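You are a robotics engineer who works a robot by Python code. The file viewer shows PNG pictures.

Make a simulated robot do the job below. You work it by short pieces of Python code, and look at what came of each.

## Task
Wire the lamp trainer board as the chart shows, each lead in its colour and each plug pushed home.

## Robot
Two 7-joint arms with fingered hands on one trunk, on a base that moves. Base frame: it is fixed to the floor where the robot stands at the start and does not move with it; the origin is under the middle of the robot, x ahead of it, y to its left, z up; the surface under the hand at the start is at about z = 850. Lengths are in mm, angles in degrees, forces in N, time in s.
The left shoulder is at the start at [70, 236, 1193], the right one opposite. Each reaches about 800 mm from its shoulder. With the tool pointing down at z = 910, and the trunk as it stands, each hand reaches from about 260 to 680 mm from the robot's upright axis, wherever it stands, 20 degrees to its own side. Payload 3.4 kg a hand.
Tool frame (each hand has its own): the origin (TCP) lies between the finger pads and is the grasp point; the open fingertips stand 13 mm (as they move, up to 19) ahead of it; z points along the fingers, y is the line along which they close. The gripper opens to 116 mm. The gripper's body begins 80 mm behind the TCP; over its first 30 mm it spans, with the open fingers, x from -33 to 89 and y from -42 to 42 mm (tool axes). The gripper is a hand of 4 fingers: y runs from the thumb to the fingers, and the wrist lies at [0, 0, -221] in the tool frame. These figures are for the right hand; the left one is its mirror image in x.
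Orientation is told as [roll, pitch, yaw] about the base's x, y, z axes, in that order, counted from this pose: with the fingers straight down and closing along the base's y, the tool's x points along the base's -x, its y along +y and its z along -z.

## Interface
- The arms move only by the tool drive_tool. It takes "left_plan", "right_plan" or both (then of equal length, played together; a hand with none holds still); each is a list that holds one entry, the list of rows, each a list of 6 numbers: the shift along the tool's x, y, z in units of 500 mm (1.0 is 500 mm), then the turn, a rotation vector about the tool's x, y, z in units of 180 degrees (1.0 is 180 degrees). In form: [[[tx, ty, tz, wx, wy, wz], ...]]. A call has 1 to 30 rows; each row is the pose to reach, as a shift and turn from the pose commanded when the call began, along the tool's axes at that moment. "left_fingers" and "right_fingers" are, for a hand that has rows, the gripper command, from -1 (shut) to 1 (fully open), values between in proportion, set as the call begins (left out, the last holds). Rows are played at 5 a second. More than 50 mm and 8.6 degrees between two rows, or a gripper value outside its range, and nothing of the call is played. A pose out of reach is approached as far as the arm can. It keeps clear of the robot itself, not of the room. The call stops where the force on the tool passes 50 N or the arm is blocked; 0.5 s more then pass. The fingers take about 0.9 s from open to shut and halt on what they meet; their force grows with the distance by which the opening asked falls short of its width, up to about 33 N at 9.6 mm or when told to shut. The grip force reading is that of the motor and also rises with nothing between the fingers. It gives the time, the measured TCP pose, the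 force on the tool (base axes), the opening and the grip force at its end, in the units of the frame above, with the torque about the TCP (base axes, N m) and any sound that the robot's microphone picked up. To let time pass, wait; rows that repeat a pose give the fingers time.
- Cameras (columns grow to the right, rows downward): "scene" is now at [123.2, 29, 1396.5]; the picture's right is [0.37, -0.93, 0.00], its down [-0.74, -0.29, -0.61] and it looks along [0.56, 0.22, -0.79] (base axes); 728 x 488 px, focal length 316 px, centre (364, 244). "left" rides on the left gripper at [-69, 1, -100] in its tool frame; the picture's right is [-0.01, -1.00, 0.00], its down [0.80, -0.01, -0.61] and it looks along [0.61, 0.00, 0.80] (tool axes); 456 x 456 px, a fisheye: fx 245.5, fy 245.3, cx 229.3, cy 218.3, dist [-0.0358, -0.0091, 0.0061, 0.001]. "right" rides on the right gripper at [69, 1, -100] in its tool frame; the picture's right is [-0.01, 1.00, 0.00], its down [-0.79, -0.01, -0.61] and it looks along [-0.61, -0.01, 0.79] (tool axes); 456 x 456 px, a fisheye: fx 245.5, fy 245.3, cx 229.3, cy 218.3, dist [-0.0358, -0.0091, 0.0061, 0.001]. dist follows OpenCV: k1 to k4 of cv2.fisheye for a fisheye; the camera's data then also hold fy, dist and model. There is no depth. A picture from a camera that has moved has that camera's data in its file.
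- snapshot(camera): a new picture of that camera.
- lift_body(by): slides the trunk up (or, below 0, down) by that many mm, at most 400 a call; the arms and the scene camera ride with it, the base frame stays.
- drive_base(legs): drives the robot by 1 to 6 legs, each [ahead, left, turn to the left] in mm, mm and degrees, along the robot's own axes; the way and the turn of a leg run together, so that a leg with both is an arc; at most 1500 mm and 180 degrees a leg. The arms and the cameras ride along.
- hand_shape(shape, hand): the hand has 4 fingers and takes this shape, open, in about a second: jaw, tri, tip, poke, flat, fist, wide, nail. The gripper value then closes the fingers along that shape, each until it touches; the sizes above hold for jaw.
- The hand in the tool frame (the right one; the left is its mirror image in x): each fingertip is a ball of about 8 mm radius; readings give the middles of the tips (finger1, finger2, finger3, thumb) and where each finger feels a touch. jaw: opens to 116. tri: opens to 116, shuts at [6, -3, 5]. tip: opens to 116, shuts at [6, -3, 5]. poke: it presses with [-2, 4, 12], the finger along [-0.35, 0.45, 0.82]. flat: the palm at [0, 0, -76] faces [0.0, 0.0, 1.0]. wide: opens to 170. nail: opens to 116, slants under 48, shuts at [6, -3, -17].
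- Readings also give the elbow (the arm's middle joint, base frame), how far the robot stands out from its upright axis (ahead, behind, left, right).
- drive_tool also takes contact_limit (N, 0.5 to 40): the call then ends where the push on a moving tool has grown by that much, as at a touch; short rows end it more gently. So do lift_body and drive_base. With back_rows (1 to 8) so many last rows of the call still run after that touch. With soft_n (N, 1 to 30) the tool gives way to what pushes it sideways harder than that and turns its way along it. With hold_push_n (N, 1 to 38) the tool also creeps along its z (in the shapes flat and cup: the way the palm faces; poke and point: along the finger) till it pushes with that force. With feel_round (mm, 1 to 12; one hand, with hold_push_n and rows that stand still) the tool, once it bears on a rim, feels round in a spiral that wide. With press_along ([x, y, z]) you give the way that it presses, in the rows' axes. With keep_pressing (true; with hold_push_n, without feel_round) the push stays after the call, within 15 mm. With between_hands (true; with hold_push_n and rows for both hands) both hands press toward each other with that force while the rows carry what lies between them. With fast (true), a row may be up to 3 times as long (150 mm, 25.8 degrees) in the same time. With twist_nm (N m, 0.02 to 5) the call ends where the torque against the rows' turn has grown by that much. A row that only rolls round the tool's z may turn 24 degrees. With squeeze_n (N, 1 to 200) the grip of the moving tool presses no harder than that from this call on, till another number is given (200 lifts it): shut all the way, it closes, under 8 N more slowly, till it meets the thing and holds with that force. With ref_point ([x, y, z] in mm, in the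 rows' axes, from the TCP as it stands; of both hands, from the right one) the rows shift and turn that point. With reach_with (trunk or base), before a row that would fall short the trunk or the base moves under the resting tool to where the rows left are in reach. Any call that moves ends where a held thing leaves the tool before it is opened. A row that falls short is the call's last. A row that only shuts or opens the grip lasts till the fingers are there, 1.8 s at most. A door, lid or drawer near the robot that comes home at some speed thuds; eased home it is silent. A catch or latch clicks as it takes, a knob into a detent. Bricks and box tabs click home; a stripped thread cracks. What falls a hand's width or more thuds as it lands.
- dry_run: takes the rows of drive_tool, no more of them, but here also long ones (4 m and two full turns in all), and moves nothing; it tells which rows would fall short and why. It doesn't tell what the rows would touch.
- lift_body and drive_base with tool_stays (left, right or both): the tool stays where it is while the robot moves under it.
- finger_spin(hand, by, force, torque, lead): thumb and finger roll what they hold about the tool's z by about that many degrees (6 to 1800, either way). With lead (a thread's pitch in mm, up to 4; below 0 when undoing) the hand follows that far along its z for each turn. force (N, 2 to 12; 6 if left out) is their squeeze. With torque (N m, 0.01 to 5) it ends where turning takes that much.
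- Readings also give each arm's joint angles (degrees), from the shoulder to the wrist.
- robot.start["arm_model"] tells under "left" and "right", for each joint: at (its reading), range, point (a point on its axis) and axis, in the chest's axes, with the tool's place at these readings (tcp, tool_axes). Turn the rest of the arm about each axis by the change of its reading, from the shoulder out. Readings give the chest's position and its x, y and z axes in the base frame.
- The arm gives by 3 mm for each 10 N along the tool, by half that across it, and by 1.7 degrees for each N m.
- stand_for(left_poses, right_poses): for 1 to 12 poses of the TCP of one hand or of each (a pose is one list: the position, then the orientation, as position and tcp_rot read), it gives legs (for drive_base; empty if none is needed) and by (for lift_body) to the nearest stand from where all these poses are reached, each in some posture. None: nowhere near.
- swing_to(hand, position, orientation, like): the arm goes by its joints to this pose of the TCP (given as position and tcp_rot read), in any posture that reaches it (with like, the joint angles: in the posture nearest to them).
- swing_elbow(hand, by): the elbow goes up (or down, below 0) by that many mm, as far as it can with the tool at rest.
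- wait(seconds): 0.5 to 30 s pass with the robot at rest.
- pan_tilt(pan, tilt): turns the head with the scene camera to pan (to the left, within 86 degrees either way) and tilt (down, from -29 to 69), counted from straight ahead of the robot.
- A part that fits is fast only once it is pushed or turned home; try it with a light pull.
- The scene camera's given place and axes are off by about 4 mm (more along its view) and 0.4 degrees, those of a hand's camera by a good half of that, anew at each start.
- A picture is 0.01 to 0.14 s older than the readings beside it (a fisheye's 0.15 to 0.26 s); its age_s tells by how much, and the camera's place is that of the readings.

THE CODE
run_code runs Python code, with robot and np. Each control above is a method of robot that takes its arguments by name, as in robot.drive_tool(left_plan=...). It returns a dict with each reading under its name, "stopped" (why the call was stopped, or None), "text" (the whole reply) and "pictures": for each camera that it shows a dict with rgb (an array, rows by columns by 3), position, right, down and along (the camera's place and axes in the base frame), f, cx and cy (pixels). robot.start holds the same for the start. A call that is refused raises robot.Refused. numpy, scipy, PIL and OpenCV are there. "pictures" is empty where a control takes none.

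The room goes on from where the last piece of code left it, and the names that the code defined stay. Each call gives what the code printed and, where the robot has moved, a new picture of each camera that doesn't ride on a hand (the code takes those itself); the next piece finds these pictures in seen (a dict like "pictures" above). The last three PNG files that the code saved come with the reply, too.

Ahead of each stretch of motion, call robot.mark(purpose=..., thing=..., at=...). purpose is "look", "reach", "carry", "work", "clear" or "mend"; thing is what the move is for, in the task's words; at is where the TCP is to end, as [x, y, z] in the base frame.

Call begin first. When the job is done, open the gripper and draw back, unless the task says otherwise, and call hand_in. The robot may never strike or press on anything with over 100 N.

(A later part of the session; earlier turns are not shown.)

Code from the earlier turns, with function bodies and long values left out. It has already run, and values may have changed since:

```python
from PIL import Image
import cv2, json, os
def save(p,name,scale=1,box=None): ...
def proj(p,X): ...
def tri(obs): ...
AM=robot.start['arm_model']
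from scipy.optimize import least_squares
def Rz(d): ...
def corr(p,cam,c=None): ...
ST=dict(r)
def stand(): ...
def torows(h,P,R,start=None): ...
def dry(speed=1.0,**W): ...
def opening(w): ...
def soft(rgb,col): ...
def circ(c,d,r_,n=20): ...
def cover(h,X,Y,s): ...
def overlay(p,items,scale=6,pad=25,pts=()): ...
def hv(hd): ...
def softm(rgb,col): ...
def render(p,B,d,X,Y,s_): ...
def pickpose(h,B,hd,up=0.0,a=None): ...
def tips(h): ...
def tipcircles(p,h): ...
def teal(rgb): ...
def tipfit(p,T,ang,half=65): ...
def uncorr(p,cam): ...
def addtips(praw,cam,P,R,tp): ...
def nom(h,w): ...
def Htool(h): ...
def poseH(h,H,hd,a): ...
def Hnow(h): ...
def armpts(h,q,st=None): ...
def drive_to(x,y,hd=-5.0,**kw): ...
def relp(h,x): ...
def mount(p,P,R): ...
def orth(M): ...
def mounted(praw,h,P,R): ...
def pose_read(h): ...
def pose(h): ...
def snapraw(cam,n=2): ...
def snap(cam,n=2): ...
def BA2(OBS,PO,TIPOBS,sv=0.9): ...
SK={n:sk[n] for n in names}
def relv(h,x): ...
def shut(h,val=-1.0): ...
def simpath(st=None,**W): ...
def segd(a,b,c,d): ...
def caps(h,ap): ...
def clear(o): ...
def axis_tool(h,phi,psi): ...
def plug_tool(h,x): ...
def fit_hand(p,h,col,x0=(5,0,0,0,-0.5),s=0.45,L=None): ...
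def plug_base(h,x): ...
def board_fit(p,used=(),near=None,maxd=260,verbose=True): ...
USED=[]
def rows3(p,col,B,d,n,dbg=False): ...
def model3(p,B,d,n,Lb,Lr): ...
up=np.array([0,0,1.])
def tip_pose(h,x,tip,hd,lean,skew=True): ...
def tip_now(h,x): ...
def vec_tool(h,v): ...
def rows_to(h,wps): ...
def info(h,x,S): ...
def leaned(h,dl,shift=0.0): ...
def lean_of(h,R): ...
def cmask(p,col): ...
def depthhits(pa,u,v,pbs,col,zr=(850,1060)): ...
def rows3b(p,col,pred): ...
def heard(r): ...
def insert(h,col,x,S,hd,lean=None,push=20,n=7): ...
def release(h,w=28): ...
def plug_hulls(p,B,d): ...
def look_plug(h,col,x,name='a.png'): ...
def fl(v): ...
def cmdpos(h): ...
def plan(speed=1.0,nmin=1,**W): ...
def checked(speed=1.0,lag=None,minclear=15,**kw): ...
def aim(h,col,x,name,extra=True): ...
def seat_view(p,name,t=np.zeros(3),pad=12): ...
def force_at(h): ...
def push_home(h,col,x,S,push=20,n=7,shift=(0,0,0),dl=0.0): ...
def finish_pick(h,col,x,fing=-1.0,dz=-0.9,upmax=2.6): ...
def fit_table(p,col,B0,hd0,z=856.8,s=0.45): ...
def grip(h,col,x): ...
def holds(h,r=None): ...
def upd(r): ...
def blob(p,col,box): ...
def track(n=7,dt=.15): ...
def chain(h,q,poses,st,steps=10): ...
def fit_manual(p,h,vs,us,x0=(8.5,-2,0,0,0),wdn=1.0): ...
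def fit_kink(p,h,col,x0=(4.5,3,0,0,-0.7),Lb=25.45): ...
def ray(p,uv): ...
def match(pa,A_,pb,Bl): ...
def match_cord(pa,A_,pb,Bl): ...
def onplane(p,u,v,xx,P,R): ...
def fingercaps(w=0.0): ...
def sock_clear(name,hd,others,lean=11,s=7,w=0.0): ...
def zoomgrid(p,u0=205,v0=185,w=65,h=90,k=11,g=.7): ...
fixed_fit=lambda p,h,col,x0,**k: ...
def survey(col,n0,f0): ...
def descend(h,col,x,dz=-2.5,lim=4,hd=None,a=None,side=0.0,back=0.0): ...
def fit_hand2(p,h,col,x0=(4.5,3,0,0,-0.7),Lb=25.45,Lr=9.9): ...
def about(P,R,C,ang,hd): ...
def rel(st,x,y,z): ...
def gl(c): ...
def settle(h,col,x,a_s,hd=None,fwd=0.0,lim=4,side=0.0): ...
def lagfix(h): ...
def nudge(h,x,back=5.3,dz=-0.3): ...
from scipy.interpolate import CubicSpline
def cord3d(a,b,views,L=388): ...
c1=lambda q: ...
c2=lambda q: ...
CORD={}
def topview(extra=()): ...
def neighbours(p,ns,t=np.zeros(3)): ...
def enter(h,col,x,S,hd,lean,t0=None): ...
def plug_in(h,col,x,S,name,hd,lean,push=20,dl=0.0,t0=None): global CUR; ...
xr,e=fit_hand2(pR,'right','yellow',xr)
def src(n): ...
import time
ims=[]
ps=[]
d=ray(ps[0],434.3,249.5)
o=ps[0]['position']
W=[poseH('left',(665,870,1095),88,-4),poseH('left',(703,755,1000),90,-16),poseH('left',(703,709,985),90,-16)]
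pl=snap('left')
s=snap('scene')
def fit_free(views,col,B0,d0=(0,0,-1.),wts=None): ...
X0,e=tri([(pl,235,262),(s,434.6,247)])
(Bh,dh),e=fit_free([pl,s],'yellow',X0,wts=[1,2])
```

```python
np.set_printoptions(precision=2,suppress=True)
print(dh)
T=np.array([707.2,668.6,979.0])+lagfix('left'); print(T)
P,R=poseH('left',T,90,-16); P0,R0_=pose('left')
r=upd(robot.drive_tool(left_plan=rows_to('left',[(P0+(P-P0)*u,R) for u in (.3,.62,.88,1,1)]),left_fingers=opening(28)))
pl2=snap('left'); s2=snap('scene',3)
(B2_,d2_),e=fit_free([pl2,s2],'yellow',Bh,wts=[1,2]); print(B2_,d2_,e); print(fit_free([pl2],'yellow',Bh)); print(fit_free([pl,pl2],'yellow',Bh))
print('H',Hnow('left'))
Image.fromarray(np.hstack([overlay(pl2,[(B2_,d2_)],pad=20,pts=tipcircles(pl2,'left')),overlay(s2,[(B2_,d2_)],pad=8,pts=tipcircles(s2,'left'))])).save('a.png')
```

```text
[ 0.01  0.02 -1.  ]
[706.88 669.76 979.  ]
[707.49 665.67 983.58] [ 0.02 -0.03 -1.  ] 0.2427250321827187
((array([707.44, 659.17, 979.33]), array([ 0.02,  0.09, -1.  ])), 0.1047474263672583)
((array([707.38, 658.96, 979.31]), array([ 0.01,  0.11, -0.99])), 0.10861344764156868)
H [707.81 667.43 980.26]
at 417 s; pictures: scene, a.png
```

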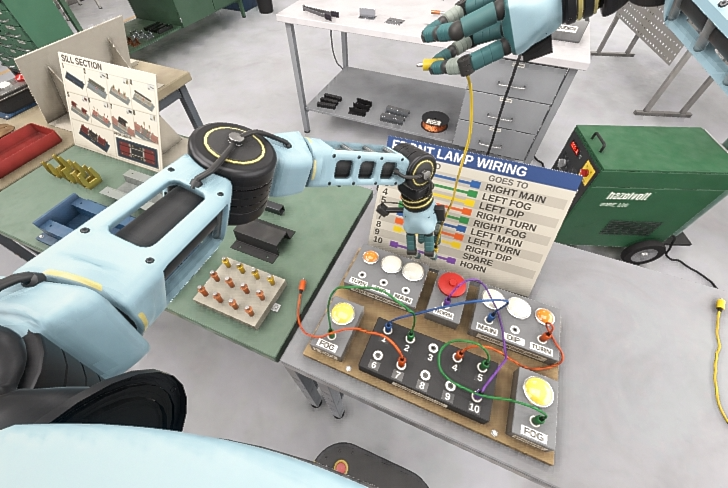

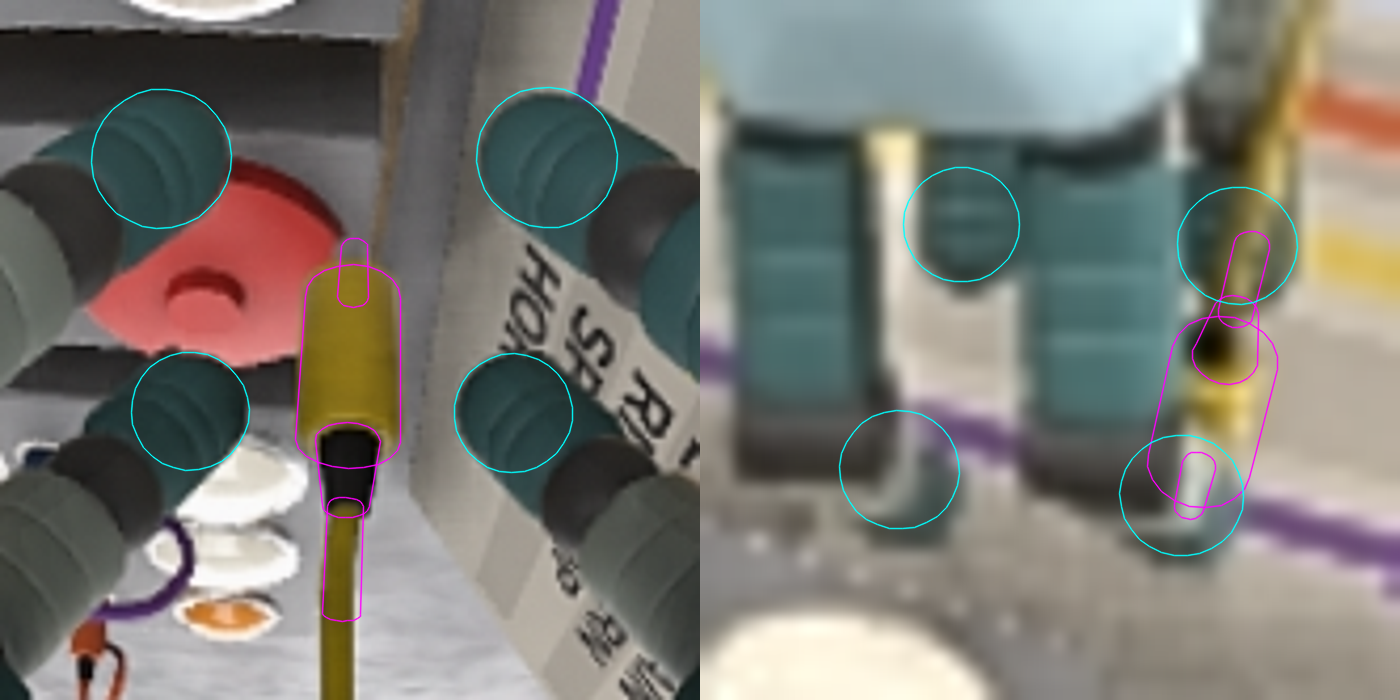

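```python
def dark_c(p,u,v,w=8,h=10):
    g=p['rgb'][v-h:v+h+1,u-w:u+w+1].astype(float).max(2); m=np.clip((55-g)/30,0,1); Y,X=np.mgrid[v-h:v+h+1,u-w:u+w+1]; return (m*X).sum()/m.sum(),(m*Y).sum()/m.sum(),m.sum()
def yel_c(p,u,v,w=16,h=24):
    m=softm(p['rgb'][v-h:v+h+1,u-w:u+w+1],'yellow'); Y,X=np.mgrid[v-h:v+h+1,u-w:u+w+1]; return m,X,Y
obs=[]
for p in (pl,pl2):
    u,v=proj(p,Bh+[0,0,5])[0].round().astype(int); c=dark_c(p,u,v); print(c); obs.append((p,c[0],c[1]))
    u,v=proj(p,Bh-[0,0,12])[0].round().astype(int); m,X,Y=yel_c(p,u,v); print('width',m[20:29].sum(1).mean(),'pred',np.ptp(proj(p,circ(Bh-[0,0,12],up,7,60))[:,0]))
print(tri(obs))
Image.fromarray(np.hstack([zoomgrid(pl,205,215,60,70,10),zoomgrid(pl2,198,190,60,70,10)])).save('a.png')
Image.fromarray(np.hstack([zoomgrid(s,412,228,36,36,18,1),zoomgrid(s2,412,228,36,36,18,1)])).save('b.png')
print(proj(s2,tips('left')), proj(s,tips('left')))
```

```text
(np.float64(234.92700510663866), np.float64(270.3325322919796), np.float64(110.96666666666665))
width 19.796762 pred 19.227346159263107
(np.float64(226.2586040527501), np.float64(245.02637504020586), np.float64(207.26666666666668))
width 23.447458 pred 24.17663691298597
(array([707.45, 660.86, 984.71]), [0.18271978275397618, 0.18271978275403658])
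[[416.47 253.69]
 [433.4  255.22]
 [436.72 240.25]
 [420.17 238.98]] [[416.65 253.73]
 [433.59 255.27]
 [436.9  240.3 ]
 [420.34 239.02]]
at 417 s; pictures: a.png, b.png
```

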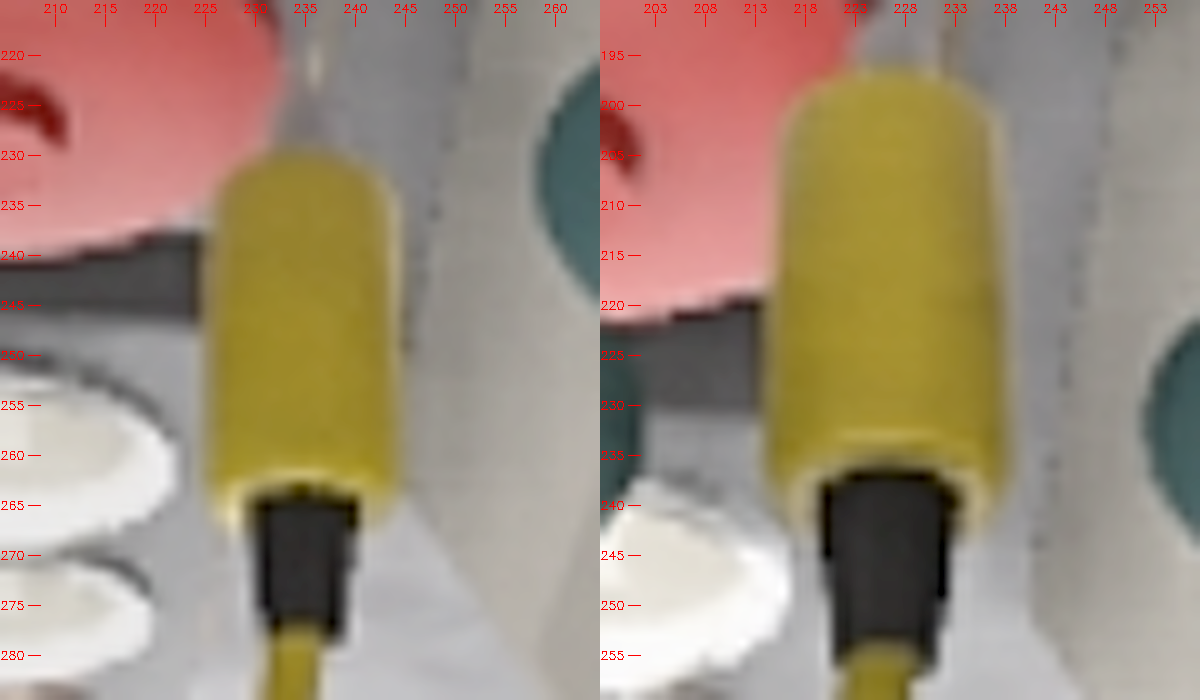

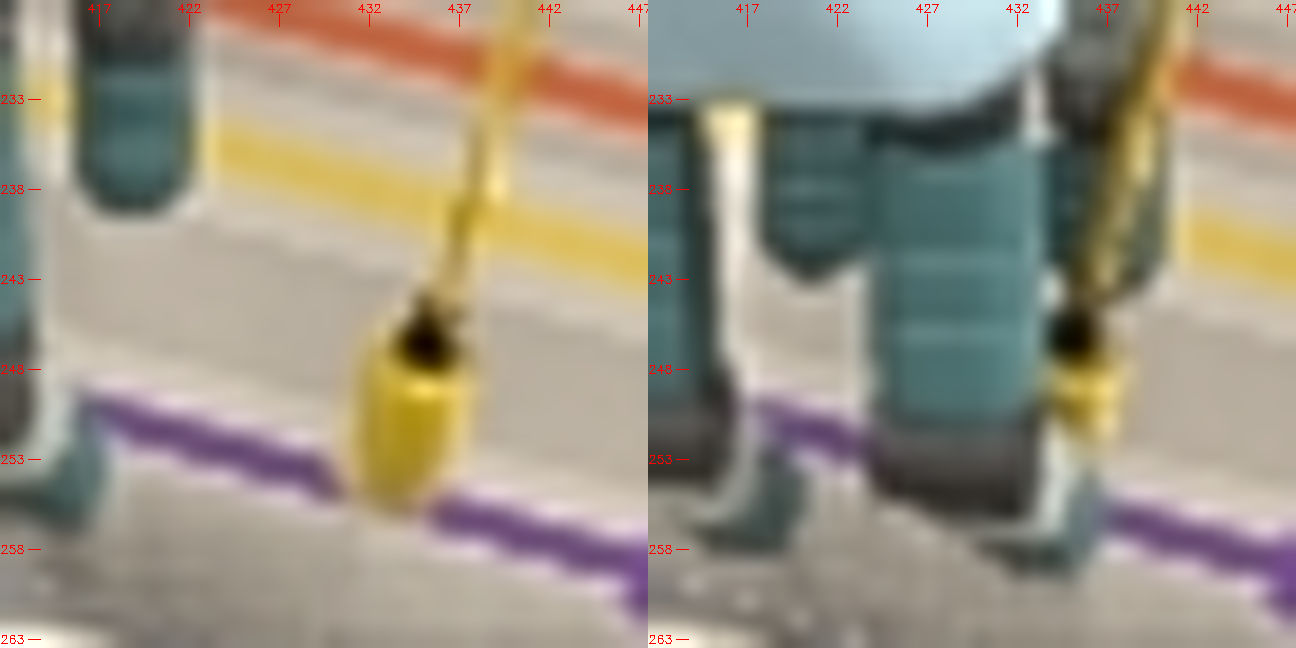

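```python
P,R=pose('left')
r=upd(robot.drive_tool(left_plan=rows_to('left',[(P+[0,1.6,0],R)]*3),left_fingers=-1.0))
if ST['left_grasp_force']<30: r=upd(robot.wait(seconds=0.5))
print(ST['left_grasp_force'],ST.get('left_touch'),ST['left_fingertips']); holds('left'); holds('right')
pl=snap('left'); s=snap('scene',3)
xl,e=fit_hand2(pl,'left','yellow',(5,0,0,0,-0.3)); print(xl,e)
Image.fromarray(np.hstack([overlay(pl,[plug_base('left',xl)],pad=20,pts=tipcircles(pl,'left')),overlay(s,[plug_base('left',xl)],pad=8,pts=tipcircles(s,'left'))])).save('a.png')
```

```text
33.8 [None, [18.9, 6.6, 4.4], [19.1, -6.5, 3.4], None] [[-18.5, 4.3, 4.7], [19.2, 11.7, 4.0], [19.0, -11.8, 3.8], [-18.6, -5.6, 3.4]]
left holds: half gap 6.5, offset 0.0
right holds: half gap 7.2, offset 0.1
[ 5.95  2.28 -0.71 -0.62 -0.3 ] [ 0.    0.01 -0.08 12.  ]
at 419 s; pictures: scene, a.png
```

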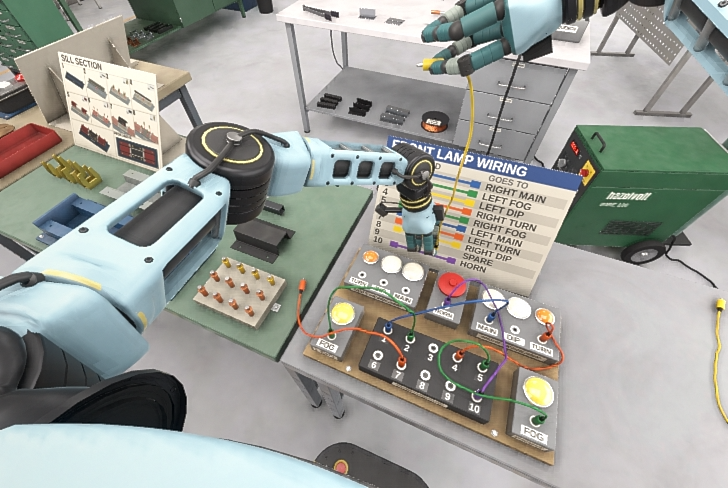

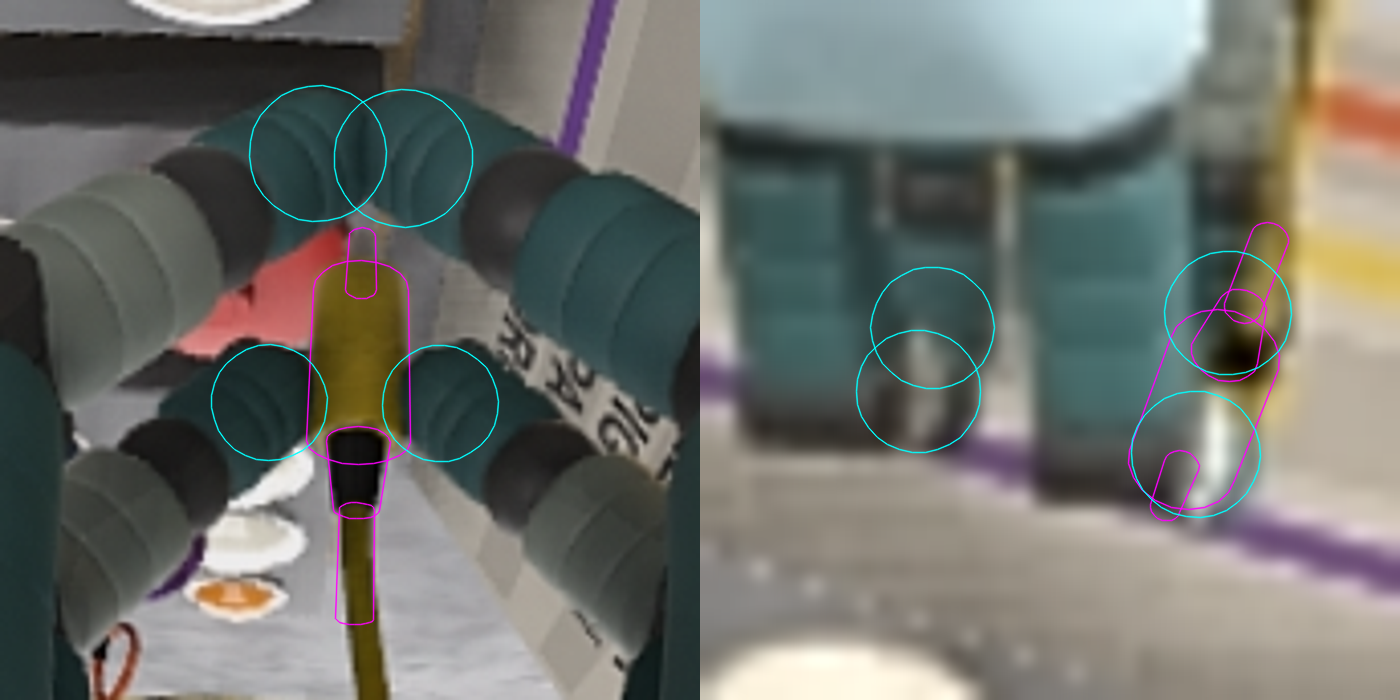

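```python
Image.fromarray(topview()).save('a.png')
print(AM['left']['range']); print(AM['right']['range'])
for n,o in (('3',USED),('LD',USED),('LM',USED+['LD','LT']),('6',USED),('8',USED+['3']),('RD',USED),('LT',USED+['LD'])):
    print(n,[(hd,round(sock_clear(n,hd,o))) for hd in range(0,360,15) if sock_clear(n,hd,o)>0])
import importlib.util as iu
print(iu.find_spec('numba'),iu.find_spec('jax'),iu.find_spec('torch'))
```

```text
[[-66.0, 170.0], [-23.0, 147.0], [-147.0, 147.0], [2.0, 144.0], [-164.0, 164.0], [-115.0, 115.0], [-172.0, 172.0]]
[[-66.0, 170.0], [-23.0, 147.0], [-147.0, 147.0], [2.0, 144.0], [-164.0, 164.0], [-115.0, 115.0], [-172.0, 172.0]]
3 [(0, 8), (15, 10), (30, 4), (135, 1), (150, 11), (165, 8), (180, 8), (195, 10), (210, 4), (315, 1), (330, 11), (345, 8)]
LD [(0, 98), (15, 99), (30, 99), (45, 96), (60, 90), (75, 81), (90, 73), (105, 67), (120, 65), (135, 55), (150, 47), (165, 46), (180, 52), (195, 60), (210, 58), (225, 49), (240, 46), (255, 49), (270, 58), (285, 65), (300, 68), (315, 75), (330, 83), (345, 92)]
LM [(0, 12), (15, 13), (30, 3), (90, 1), (150, 12), (165, 11), (180, 14), (195, 20), (210, 26), (225, 25), (240, 29), (255, 37), (270, 38), (285, 33), (300, 25), (315, 27), (330, 23), (345, 16)]
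6 [(0, 4), (60, 12), (75, 13), (90, 16), (105, 23), (120, 28), (135, 24), (150, 19), (165, 12), (180, 8), (195, 10), (210, 4), (345, 1)]
8 [(0, 4), (135, 1), (150, 11), (165, 8), (180, 11), (195, 16), (210, 22), (225, 27), (240, 25), (255, 16), (270, 8), (285, 11), (300, 4), (345, 1)]
RD [(0, 12), (15, 13), (30, 3), (90, 1), (150, 12), (165, 11), (180, 12), (195, 13), (210, 3), (270, 1), (330, 12), (345, 11)]
LT [(0, 14), (15, 20), (30, 26), (45, 32), (60, 35), (75, 38), (90, 40), (105, 37), (120, 33), (135, 28), (150, 23), (165, 16), (180, 12), (195, 13), (210, 3), (270, 1), (330, 12), (345, 11)]
None None None
at 419 s; pictures: a.png
```

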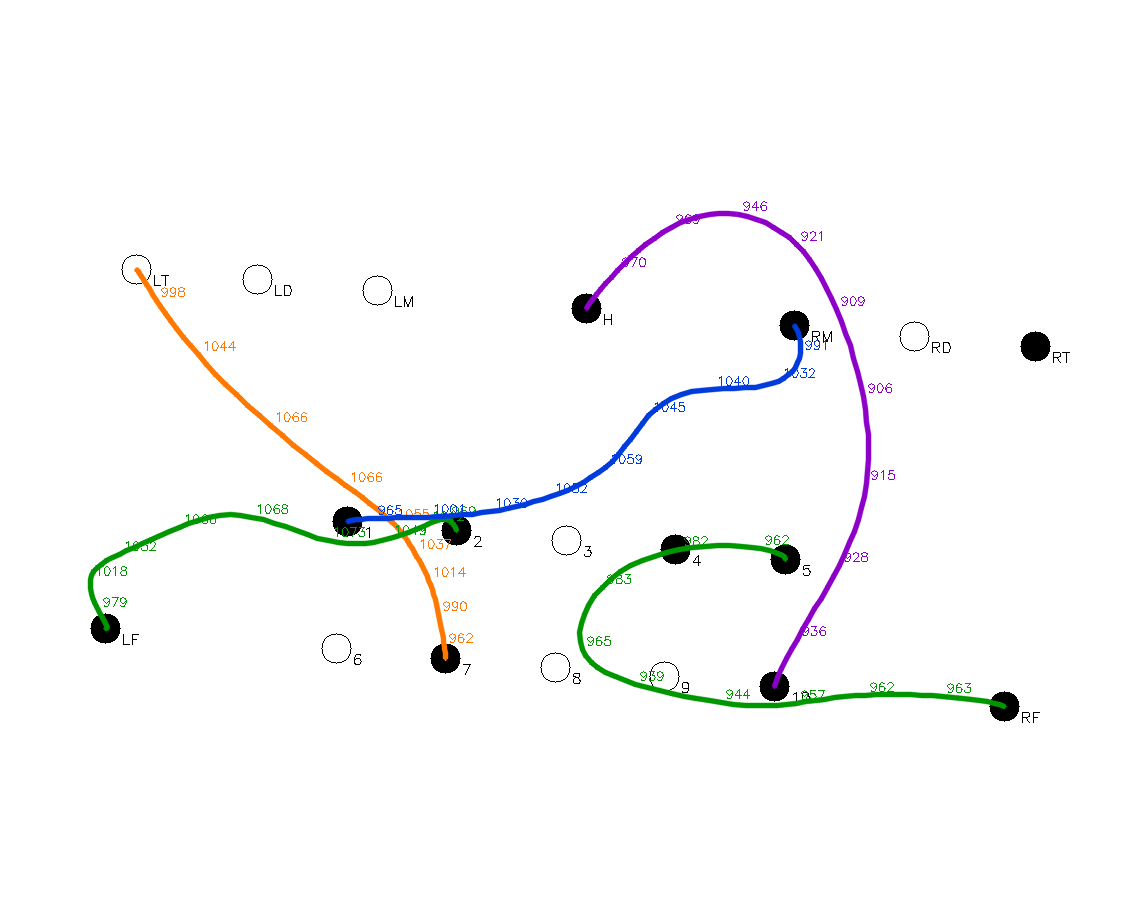

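```python
from scipy.optimize import minimize
def rod_energy(V,a,ta,ua,b,tb,ub,Lg,tw_ref,kt,obst,L=388.,wplug=0):
    # V: (B,N-1,3) inner nodes. ta,tb tangents along the cord's direction; ua,ub material normals
    B=V.shape[0]; X=np.concatenate([np.broadcast_to(a,(B,1,3)),V,np.broadcast_to(b,(B,1,3))],1); N=X.shape[1]-1; l=L/N
    E=np.diff(X,axis=1); ln=np.linalg.norm(E,axis=2); T=E/ln[...,None]
    T=np.concatenate([np.broadcast_to(ta,(B,1,3)),T,np.broadcast_to(tb,(B,1,3))],1)
    c=np.clip((T[:,:-1]*T[:,1:]).sum(2),-1,1); ph2=np.arccos(c)**2; wv=np.ones(N+1); wv[[0,-1]]=2
    e=(ph2*wv).sum(1)/(2*l)+((ln-l)**2).sum(1)*0.02+V[...,2].sum(1)*l/Lg**3
    u=np.broadcast_to(ua,(B,3)).copy()
    for i in range(N+1):
        t0,t1=T[:,i],T[:,i+1]; u=u-((u*t1).sum(1)/(1+c[:,i]))[:,None]*(t0+t1)
    tw=np.arctan2((np.cross(u,ub)*tb).sum(1),(u*ub).sum(1)); tw=tw_ref+(tw-tw_ref+np.pi)%(2*np.pi)-np.pi
    e=e+kt*tw**2/(2*L)+(np.minimum(V[...,2]-905,0)**2).sum(1)*1e-3
    if obst is not None:
        M=np.concatenate([X[:,:-1]+E*f for f in (0,.25,.5,.75)],1)
        k=np.linalg.norm(M[0][:,None]-obst[None],axis=2)<14; i,j=np.nonzero(k)
        if len(i): e=e+(np.minimum(np.linalg.norm(M[:,i]-obst[j],axis=2)-7,0)**2).sum(1)*1e-4
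    return e,tw
def rod_solve(V,tw,ends,Lg=90,kt=1.0,obst=None,it=300):
    n=V.size; I=np.vstack([np.zeros(n),np.eye(n)*1e-3,-np.eye(n)*1e-3])
    def fg(v):
        e,t=rod_energy((v+I).reshape(2*n+1,-1,3),*ends,Lg,tw,kt,obst); return e[0]*1e3,(e[1:n+1]-e[n+1:])/2e-3*1e3
    o=minimize(fg,V.ravel(),jac=True,method='L-BFGS-B',options=dict(maxiter=it,maxcor=30,ftol=1e-13,gtol=1e-6)); V=o.x.reshape(-1,3)
    return V,rod_energy(V[None],*ends,Lg,tw,kt,obst)[1][0]
def arch(a,b,Tw,Lg=90,kt=1.0,obst=None,N=14,lean=0.0):
    a=SK[a]+[0,0,34]; b=SK[b]+[0,0,34]; d=(b-a)/np.linalg.norm(b-a); n=np.cross([0,0,1.],d); u=np.linspace(0,1,N+1)[1:-1]
    V=a+(b-a)*((1-np.cos(np.pi*u))/2)[:,None]+np.sin(np.pi*u)[:,None]*(np.array([0,0,150.])+lean*n); tw=0.0
    for T_ in np.linspace(0,Tw,max(2,int(abs(Tw)/45)+2)):
        V,tw=rod_solve(V,tw,(a,np.array([0,0,1.]),n,b,np.array([0,0,-1.]),Rz(T_)@n),Lg,kt,obst,it=150 if T_!=Tw else 900)
    return np.vstack([a,V,b]),np.degrees(tw)
t0=time.time(); X,tw=arch('3','LD',-190,lean=3); print(np.round(X),tw,time.time()-t0)
```

```text
[[ 515.  623.  934.]
 [ 513.  630.  961.]
 [ 508.  649.  981.]
 [ 502.  673.  993.]
 [ 498.  699. 1002.]
 [ 496.  726. 1008.]
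 [ 501.  753. 1013.]
 [ 513.  777. 1019.]
 [ 534.  795. 1023.]
 [ 560.  804. 1023.]
 [ 587.  802. 1017.]
 [ 610.  792. 1005.]
 [ 625.  779.  986.]
 [ 632.  768.  961.]
 [ 633.  763.  934.]] 153.4308525611398 0.7631146907806396
at 419 s; pictures: none, as the robot has not moved
```

```python
def dense(X,n=200):
    s_=np.r_[0,np.cumsum(np.linalg.norm(np.diff(X,axis=0),axis=1))]; return CubicSpline(s_,X)(np.linspace(0,s_[-1],n))
def cdist(X,Y): return np.linalg.norm(dense(X)[:,None]-dense(Y)[None],axis=2).min(1).mean()
for nm,a,b in (('g5','5','RF'),('p10','10','H'),('g2','2','LF'),('b1','1','RM')):
    res=[]
    for Lg in (60,75,90,110):
        for Tw in (-270,-180,-90,0,90,180,270):
            for ln in (-20,20):
                X,tw=arch(a,b,Tw,Lg=Lg,lean=ln,N=12); res.append((round(cdist(X,CORD[nm]),1),Lg,Tw,ln))
    print(nm,sorted(res)[:5])
```

```text
g5 [(np.float64(12.2), 90, -270, -20), (np.float64(19.4), 75, -270, -20), (np.float64(25.5), 60, -270, -20), (np.float64(26.2), 75, -180, -20), (np.float64(31.0), 60, -180, -20)]
p10 [(np.float64(11.1), 60, 180, -20), (np.float64(12.2), 75, 180, -20), (np.float64(13.4), 60, 90, -20), (np.float64(18.9), 75, 270, -20), (np.float64(21.0), 60, 270, -20)]
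g2 [(np.float64(15.4), 110, -180, -20), (np.float64(15.4), 110, -180, 20), (np.float64(15.5), 110, -270, -20), (np.float64(15.5), 110, -270, 20), (np.float64(15.5), 110, -90, -20)]
b1 [(np.float64(12.9), 90, 0, -20), (np.float64(15.0), 90, 90, -20), (np.float64(17.6), 90, -90, -20), (np.float64(18.0), 110, -270, -20), (np.float64(18.0), 110, -270, 20)]
at 419 s; pictures: none, as the robot has not moved
```

```python
from scipy.ndimage import gaussian_filter1d
ob=np.vstack([dense(CORD[n],160) for n in ('b1','g2')])
ims=[]; keep=dict(CORD); CORD.pop('o7')
YS={}
for Tw in (-195,-150,-60,0,120,165):
    for ln in (-25,25):
        X,tw=arch('3','LD',Tw,Lg=85,lean=ln,obst=ob); CORD['y%d'%ln]=dense(X,70); YS[Tw,ln]=X
    im=topview()[150:800,30:900].copy(); cv2.putText(im,str(Tw),(20,40),0,1.2,(255,0,0),2); ims.append(cv2.resize(im,None,fx=.6,fy=.6,interpolation=cv2.INTER_AREA))
CORD.clear(); CORD.update(keep)
Image.fromarray(np.vstack([np.hstack(ims[:3]),np.hstack(ims[3:])])).save('a.png')
```

```text
at 419 s; pictures: a.png
```

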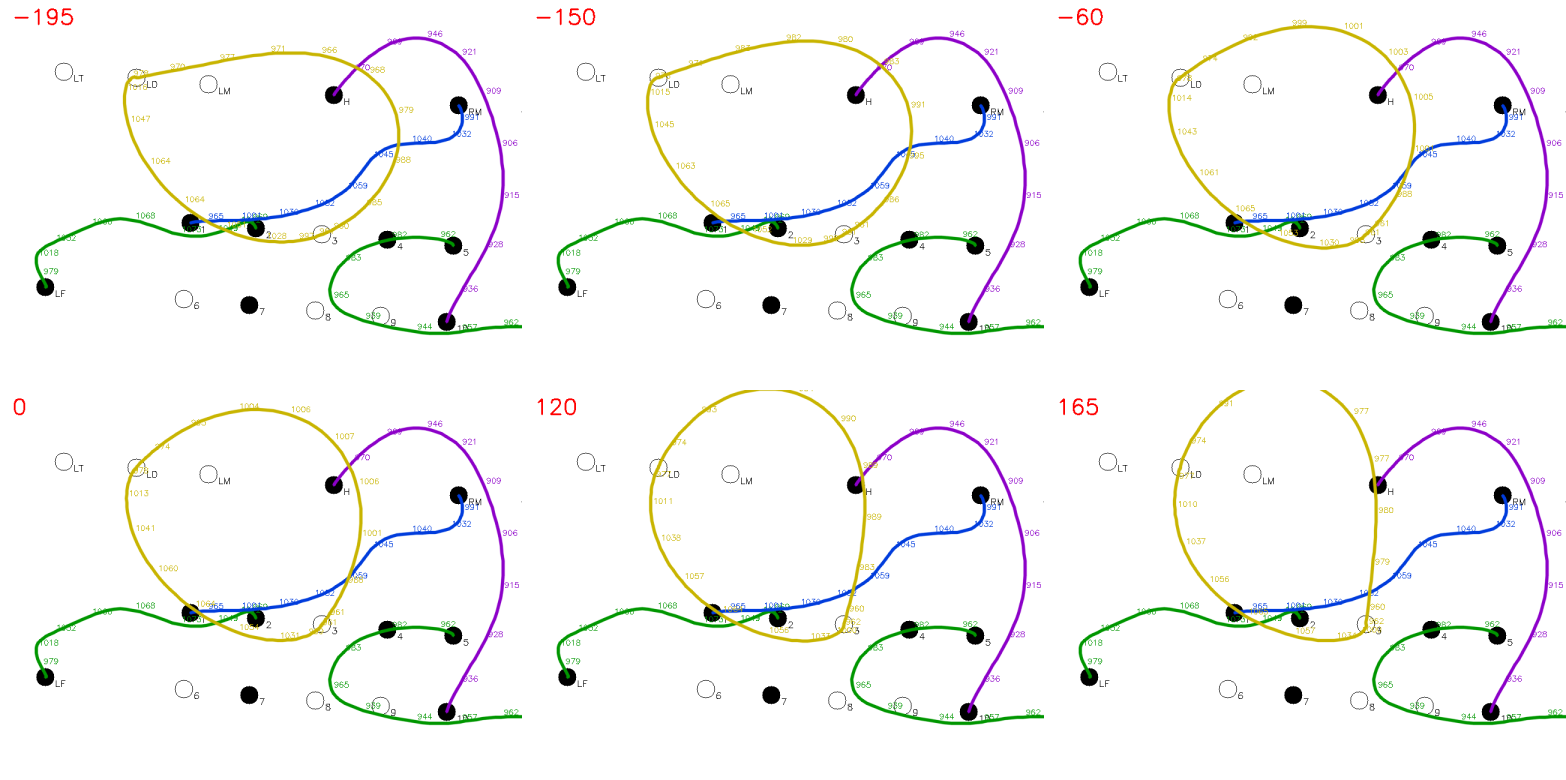

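```python
t,obs=board_fit(pl,USED); print(t)
xr,e=fit_hand2(snap('right'),'right','yellow',xr); print(xr,e)
leanL=15.5
WL=[tip_pose('left',xl,(665,735,952),90,leanL),tip_pose('left',xl,SK['LD']+t+[0,0,24],90,leanL),tip_pose('left',xl,SK['LD']+t+[0,0,11],90,leanL)]
WR=[poseH('right',(650,665,1270),125,38),poseH('right',(550,605,1140),177,5)]
clear(simpath(left=WL,right=WR)); dry(left=WL,right=WR)
q=chain('right',np.array(ST['right_joint angles'],float),[('a',WR[0]),('b',WR[1]),('c',poseH('right',(478,632,1075),177,-10)),('d',poseH('right',(494,645,985),177,-14)),('e',poseH('right',(515,623,918),177,-14))],stand())
pl_,n=plan(0.6,left=WL,right=WR)
print(np.round([np.linalg.norm((a+A_@Htool('left'))-(b+B_@Htool('right'))) for a,A_,b,B_ in zip(*pl_['left'],*pl_['right'])]))
```

```text
board shift [0.55 0.93 0.07] [('LD', 0.83, [-0.1, 0.1]), ('LM', 0.84, [0.1, -0.1])]
[0.55 0.93 0.07]
[ 6.65  4.9   0.09  1.61 -1.  ] [ 0.    0.   -0.02 12.  ]
left max err 0.0 min margin 38 end q [ 70.  40. -97.  84. -91.  58.  45.] elbow [ 436. 1040. 1269.]
right max err 0.0 min margin 12 end q [ 94.  25. -91. 102.  99. -91. -13.] elbow [ 438.  322. 1367.]
clearance [ 98.  89.  82.  79.  80.  85.  94. 103. 112. 123. 134. 145. 153. 158.]
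14 every row is in reach
left fingertips at the last pose, as now bent (base frame): [[628.0, 798.0, 931.0], [622.0, 762.0, 941.0], [645.0, 762.0, 941.0], [637.0, 799.0, 932.0]]
right fingertips at the last pose, as now bent (base frame): [[512.0, 613.0, 1145.0], [550.0, 618.0, 1141.0], [549.0, 595.0, 1141.0], [513.0, 604.0, 1146.0]]
  a        err 0.0 (max 0.0) margin 10 (min 10) [  94.    1.  -68.   38.  114. -105.    8.] elbow [ 459.  431. 1379.]
  b        err 0.0 (max 0.0) margin 26 (min 11) [ 96.  25. -93. 102. 100. -89. -13.] elbow [ 438.  322. 1374.]
  c        err 0.0 (max 0.0) margin 19 (min 19) [  94.   21. -104.  125.   76.  -81.   15.] elbow [ 445.  338. 1359.]
  d        err 0.0 (max 0.0) margin 28 (min 20) [  78.   17. -108.  116.   55.  -80.   15.] elbow [ 442.  356. 1282.]
  e        err 0.0 (max 0.0) margin 37 (min 29) [  61.   22. -103.  107.   42.  -78.    4.] elbow [ 408.  335. 1216.]
[380. 367. 354. 342. 331. 320. 310. 301. 293. 285. 278. 272. 268. 265. 263. 261. 261. 262. 263. 265. 267. 268.]
at 419 s; pictures: scene
```

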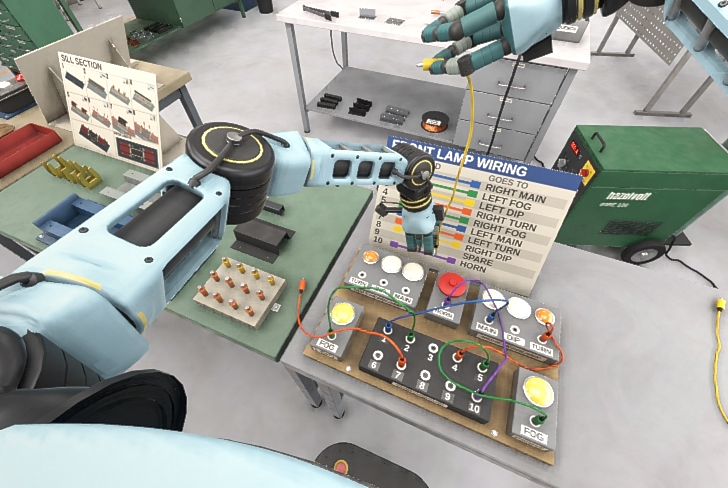

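```python
robot.mark(purpose="carry",thing="yellow lead: plug to LEFT DIP",at=fl(WL[-1][0]))
r=checked(left=WL,right=WR,speed=0.7,lag={'left':2})
holds('left'); holds('right')
xl,S=aim('left','yellow',xl,'LD')
s=snap('scene'); save(s,'s.png',2)
```

```text
left [632.5, 780.6, 939.9] [0.5, 15.4, 90.4] F [0.0, 0.0, -0.5] w 4.7 g 32.9 q [86.0, 37.0, -120.0, 85.0, -78.0, 46.0, 45.0]
right [531.8, 604.8, 1147.5] [0.0, 5.0, -3.0] F [0.1, -0.6, -0.1] w 1.3 g 33.4 q [100.0, 26.0, -96.0, 103.0, 102.0, -87.0, -14.0]
t 423.2 stopped None chest [132.3, 668.9, 1347.3] ['left_touch: [-, [18.8, 6.7, 3.4], [19.0, -7.1, 3.5], -]', 'right_touch: [-, [-19.1, 8.9, 3.9], [-18.7, -5.3, 3.8], -]', "left joints allow a turn about the tool's z of: [210.0, -140.0]", "right joints allow a turn about the tool's z of: [190.0, -160.0]"]
left holds: half gap 6.9, offset -0.1
right holds: half gap 7.1, offset -0.1
board shift [1.56 0.5  0.25] [('6', 0.9, [0.1, -0.1]), ('LT', 0.81, [-0.0, 0.0])]
[ 6.86  1.47 -0.09 -0.49 -0.3 ] [-0.    0.01 -0.07 12.  ] tip-socket [-2.02 -0.87 12.72] axis [-0.007, 0.053, -0.999]
at 423 s; pictures: scene, a.png, h.png, s.png
```

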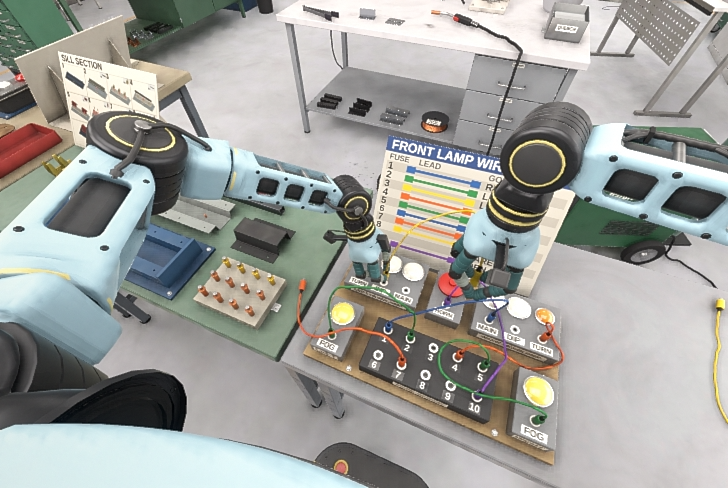

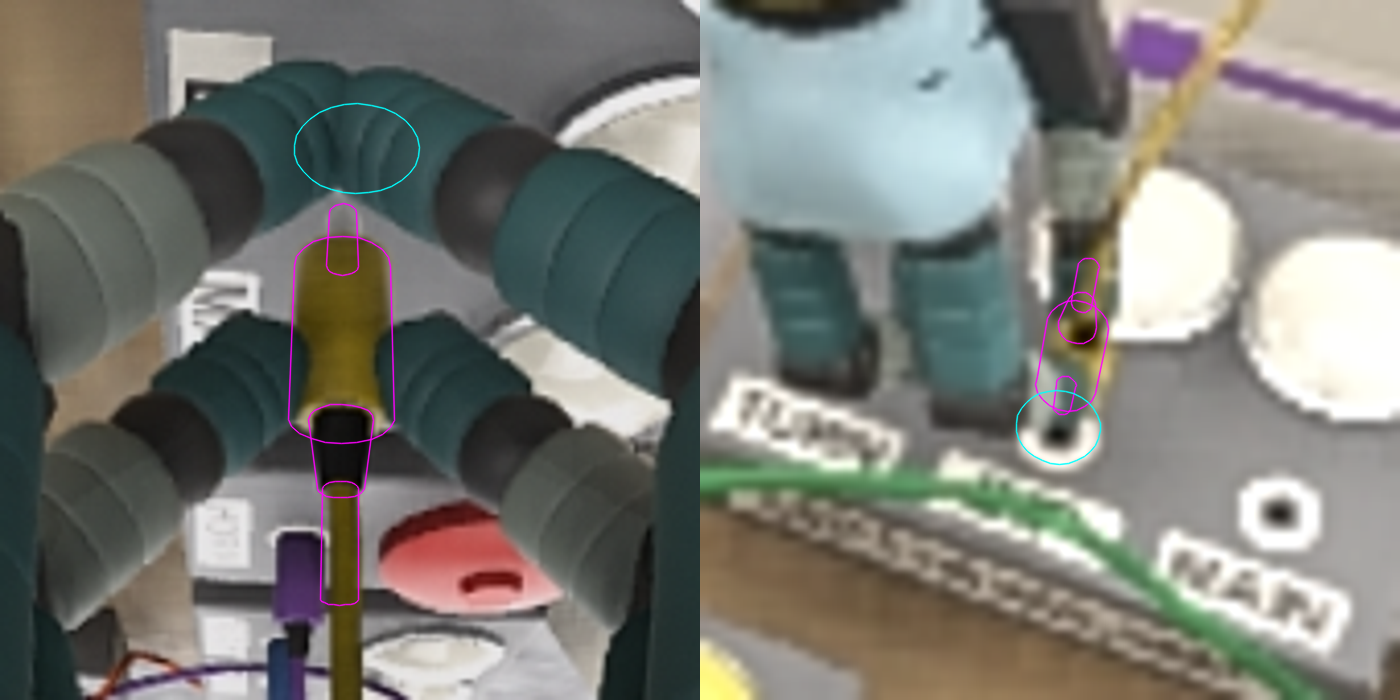

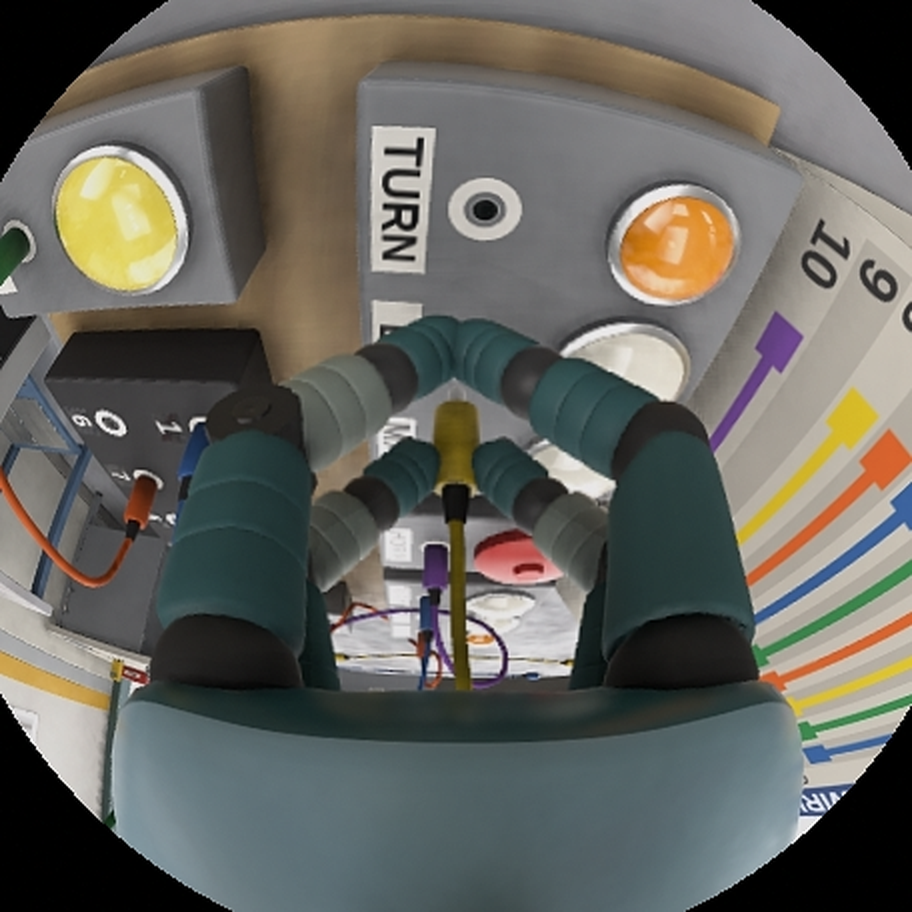

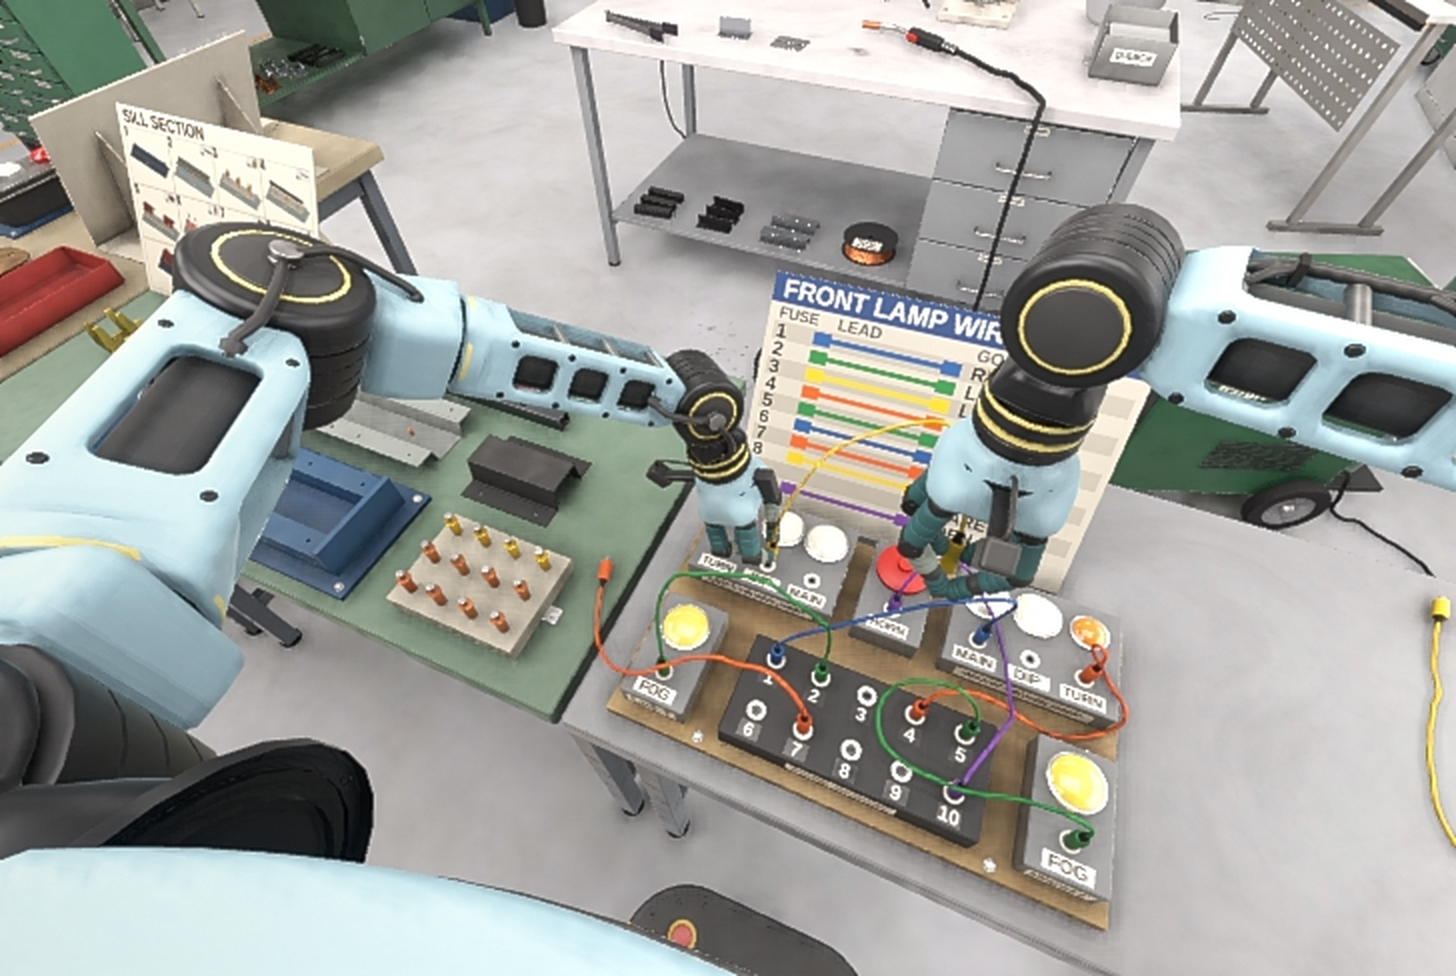

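```python
print(ST['left_fingertips'],ST['left_touch'],ST['left_gripper_width'])
p2=snap('left',3)
Image.fromarray(np.hstack([zoomgrid(pl,196,185,65,80,10),zoomgrid(p2,196,185,65,80,10)])).save('a.png')
s=snap('scene',3); u,v=proj(s,Hnow('left'))[0].round().astype(int)
Image.fromarray(np.hstack([zoomgrid(s,u-18,v-18,36,36,18,1),cv2.resize(overlay(s,[plug_base('left',xl)],pad=6,pts=tipcircles(s,'left')),(648,648))])).save('b.png')
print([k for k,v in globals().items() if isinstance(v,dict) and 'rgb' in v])
```

```text
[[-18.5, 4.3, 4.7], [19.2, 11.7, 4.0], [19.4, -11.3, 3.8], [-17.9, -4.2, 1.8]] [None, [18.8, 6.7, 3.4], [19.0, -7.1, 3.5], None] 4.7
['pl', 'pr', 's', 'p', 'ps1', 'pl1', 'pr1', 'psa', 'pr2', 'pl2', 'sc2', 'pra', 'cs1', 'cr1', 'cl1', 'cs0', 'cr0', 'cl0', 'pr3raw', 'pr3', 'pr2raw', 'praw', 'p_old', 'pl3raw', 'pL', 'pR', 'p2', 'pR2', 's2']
at 423 s; pictures: a.png, b.png
```

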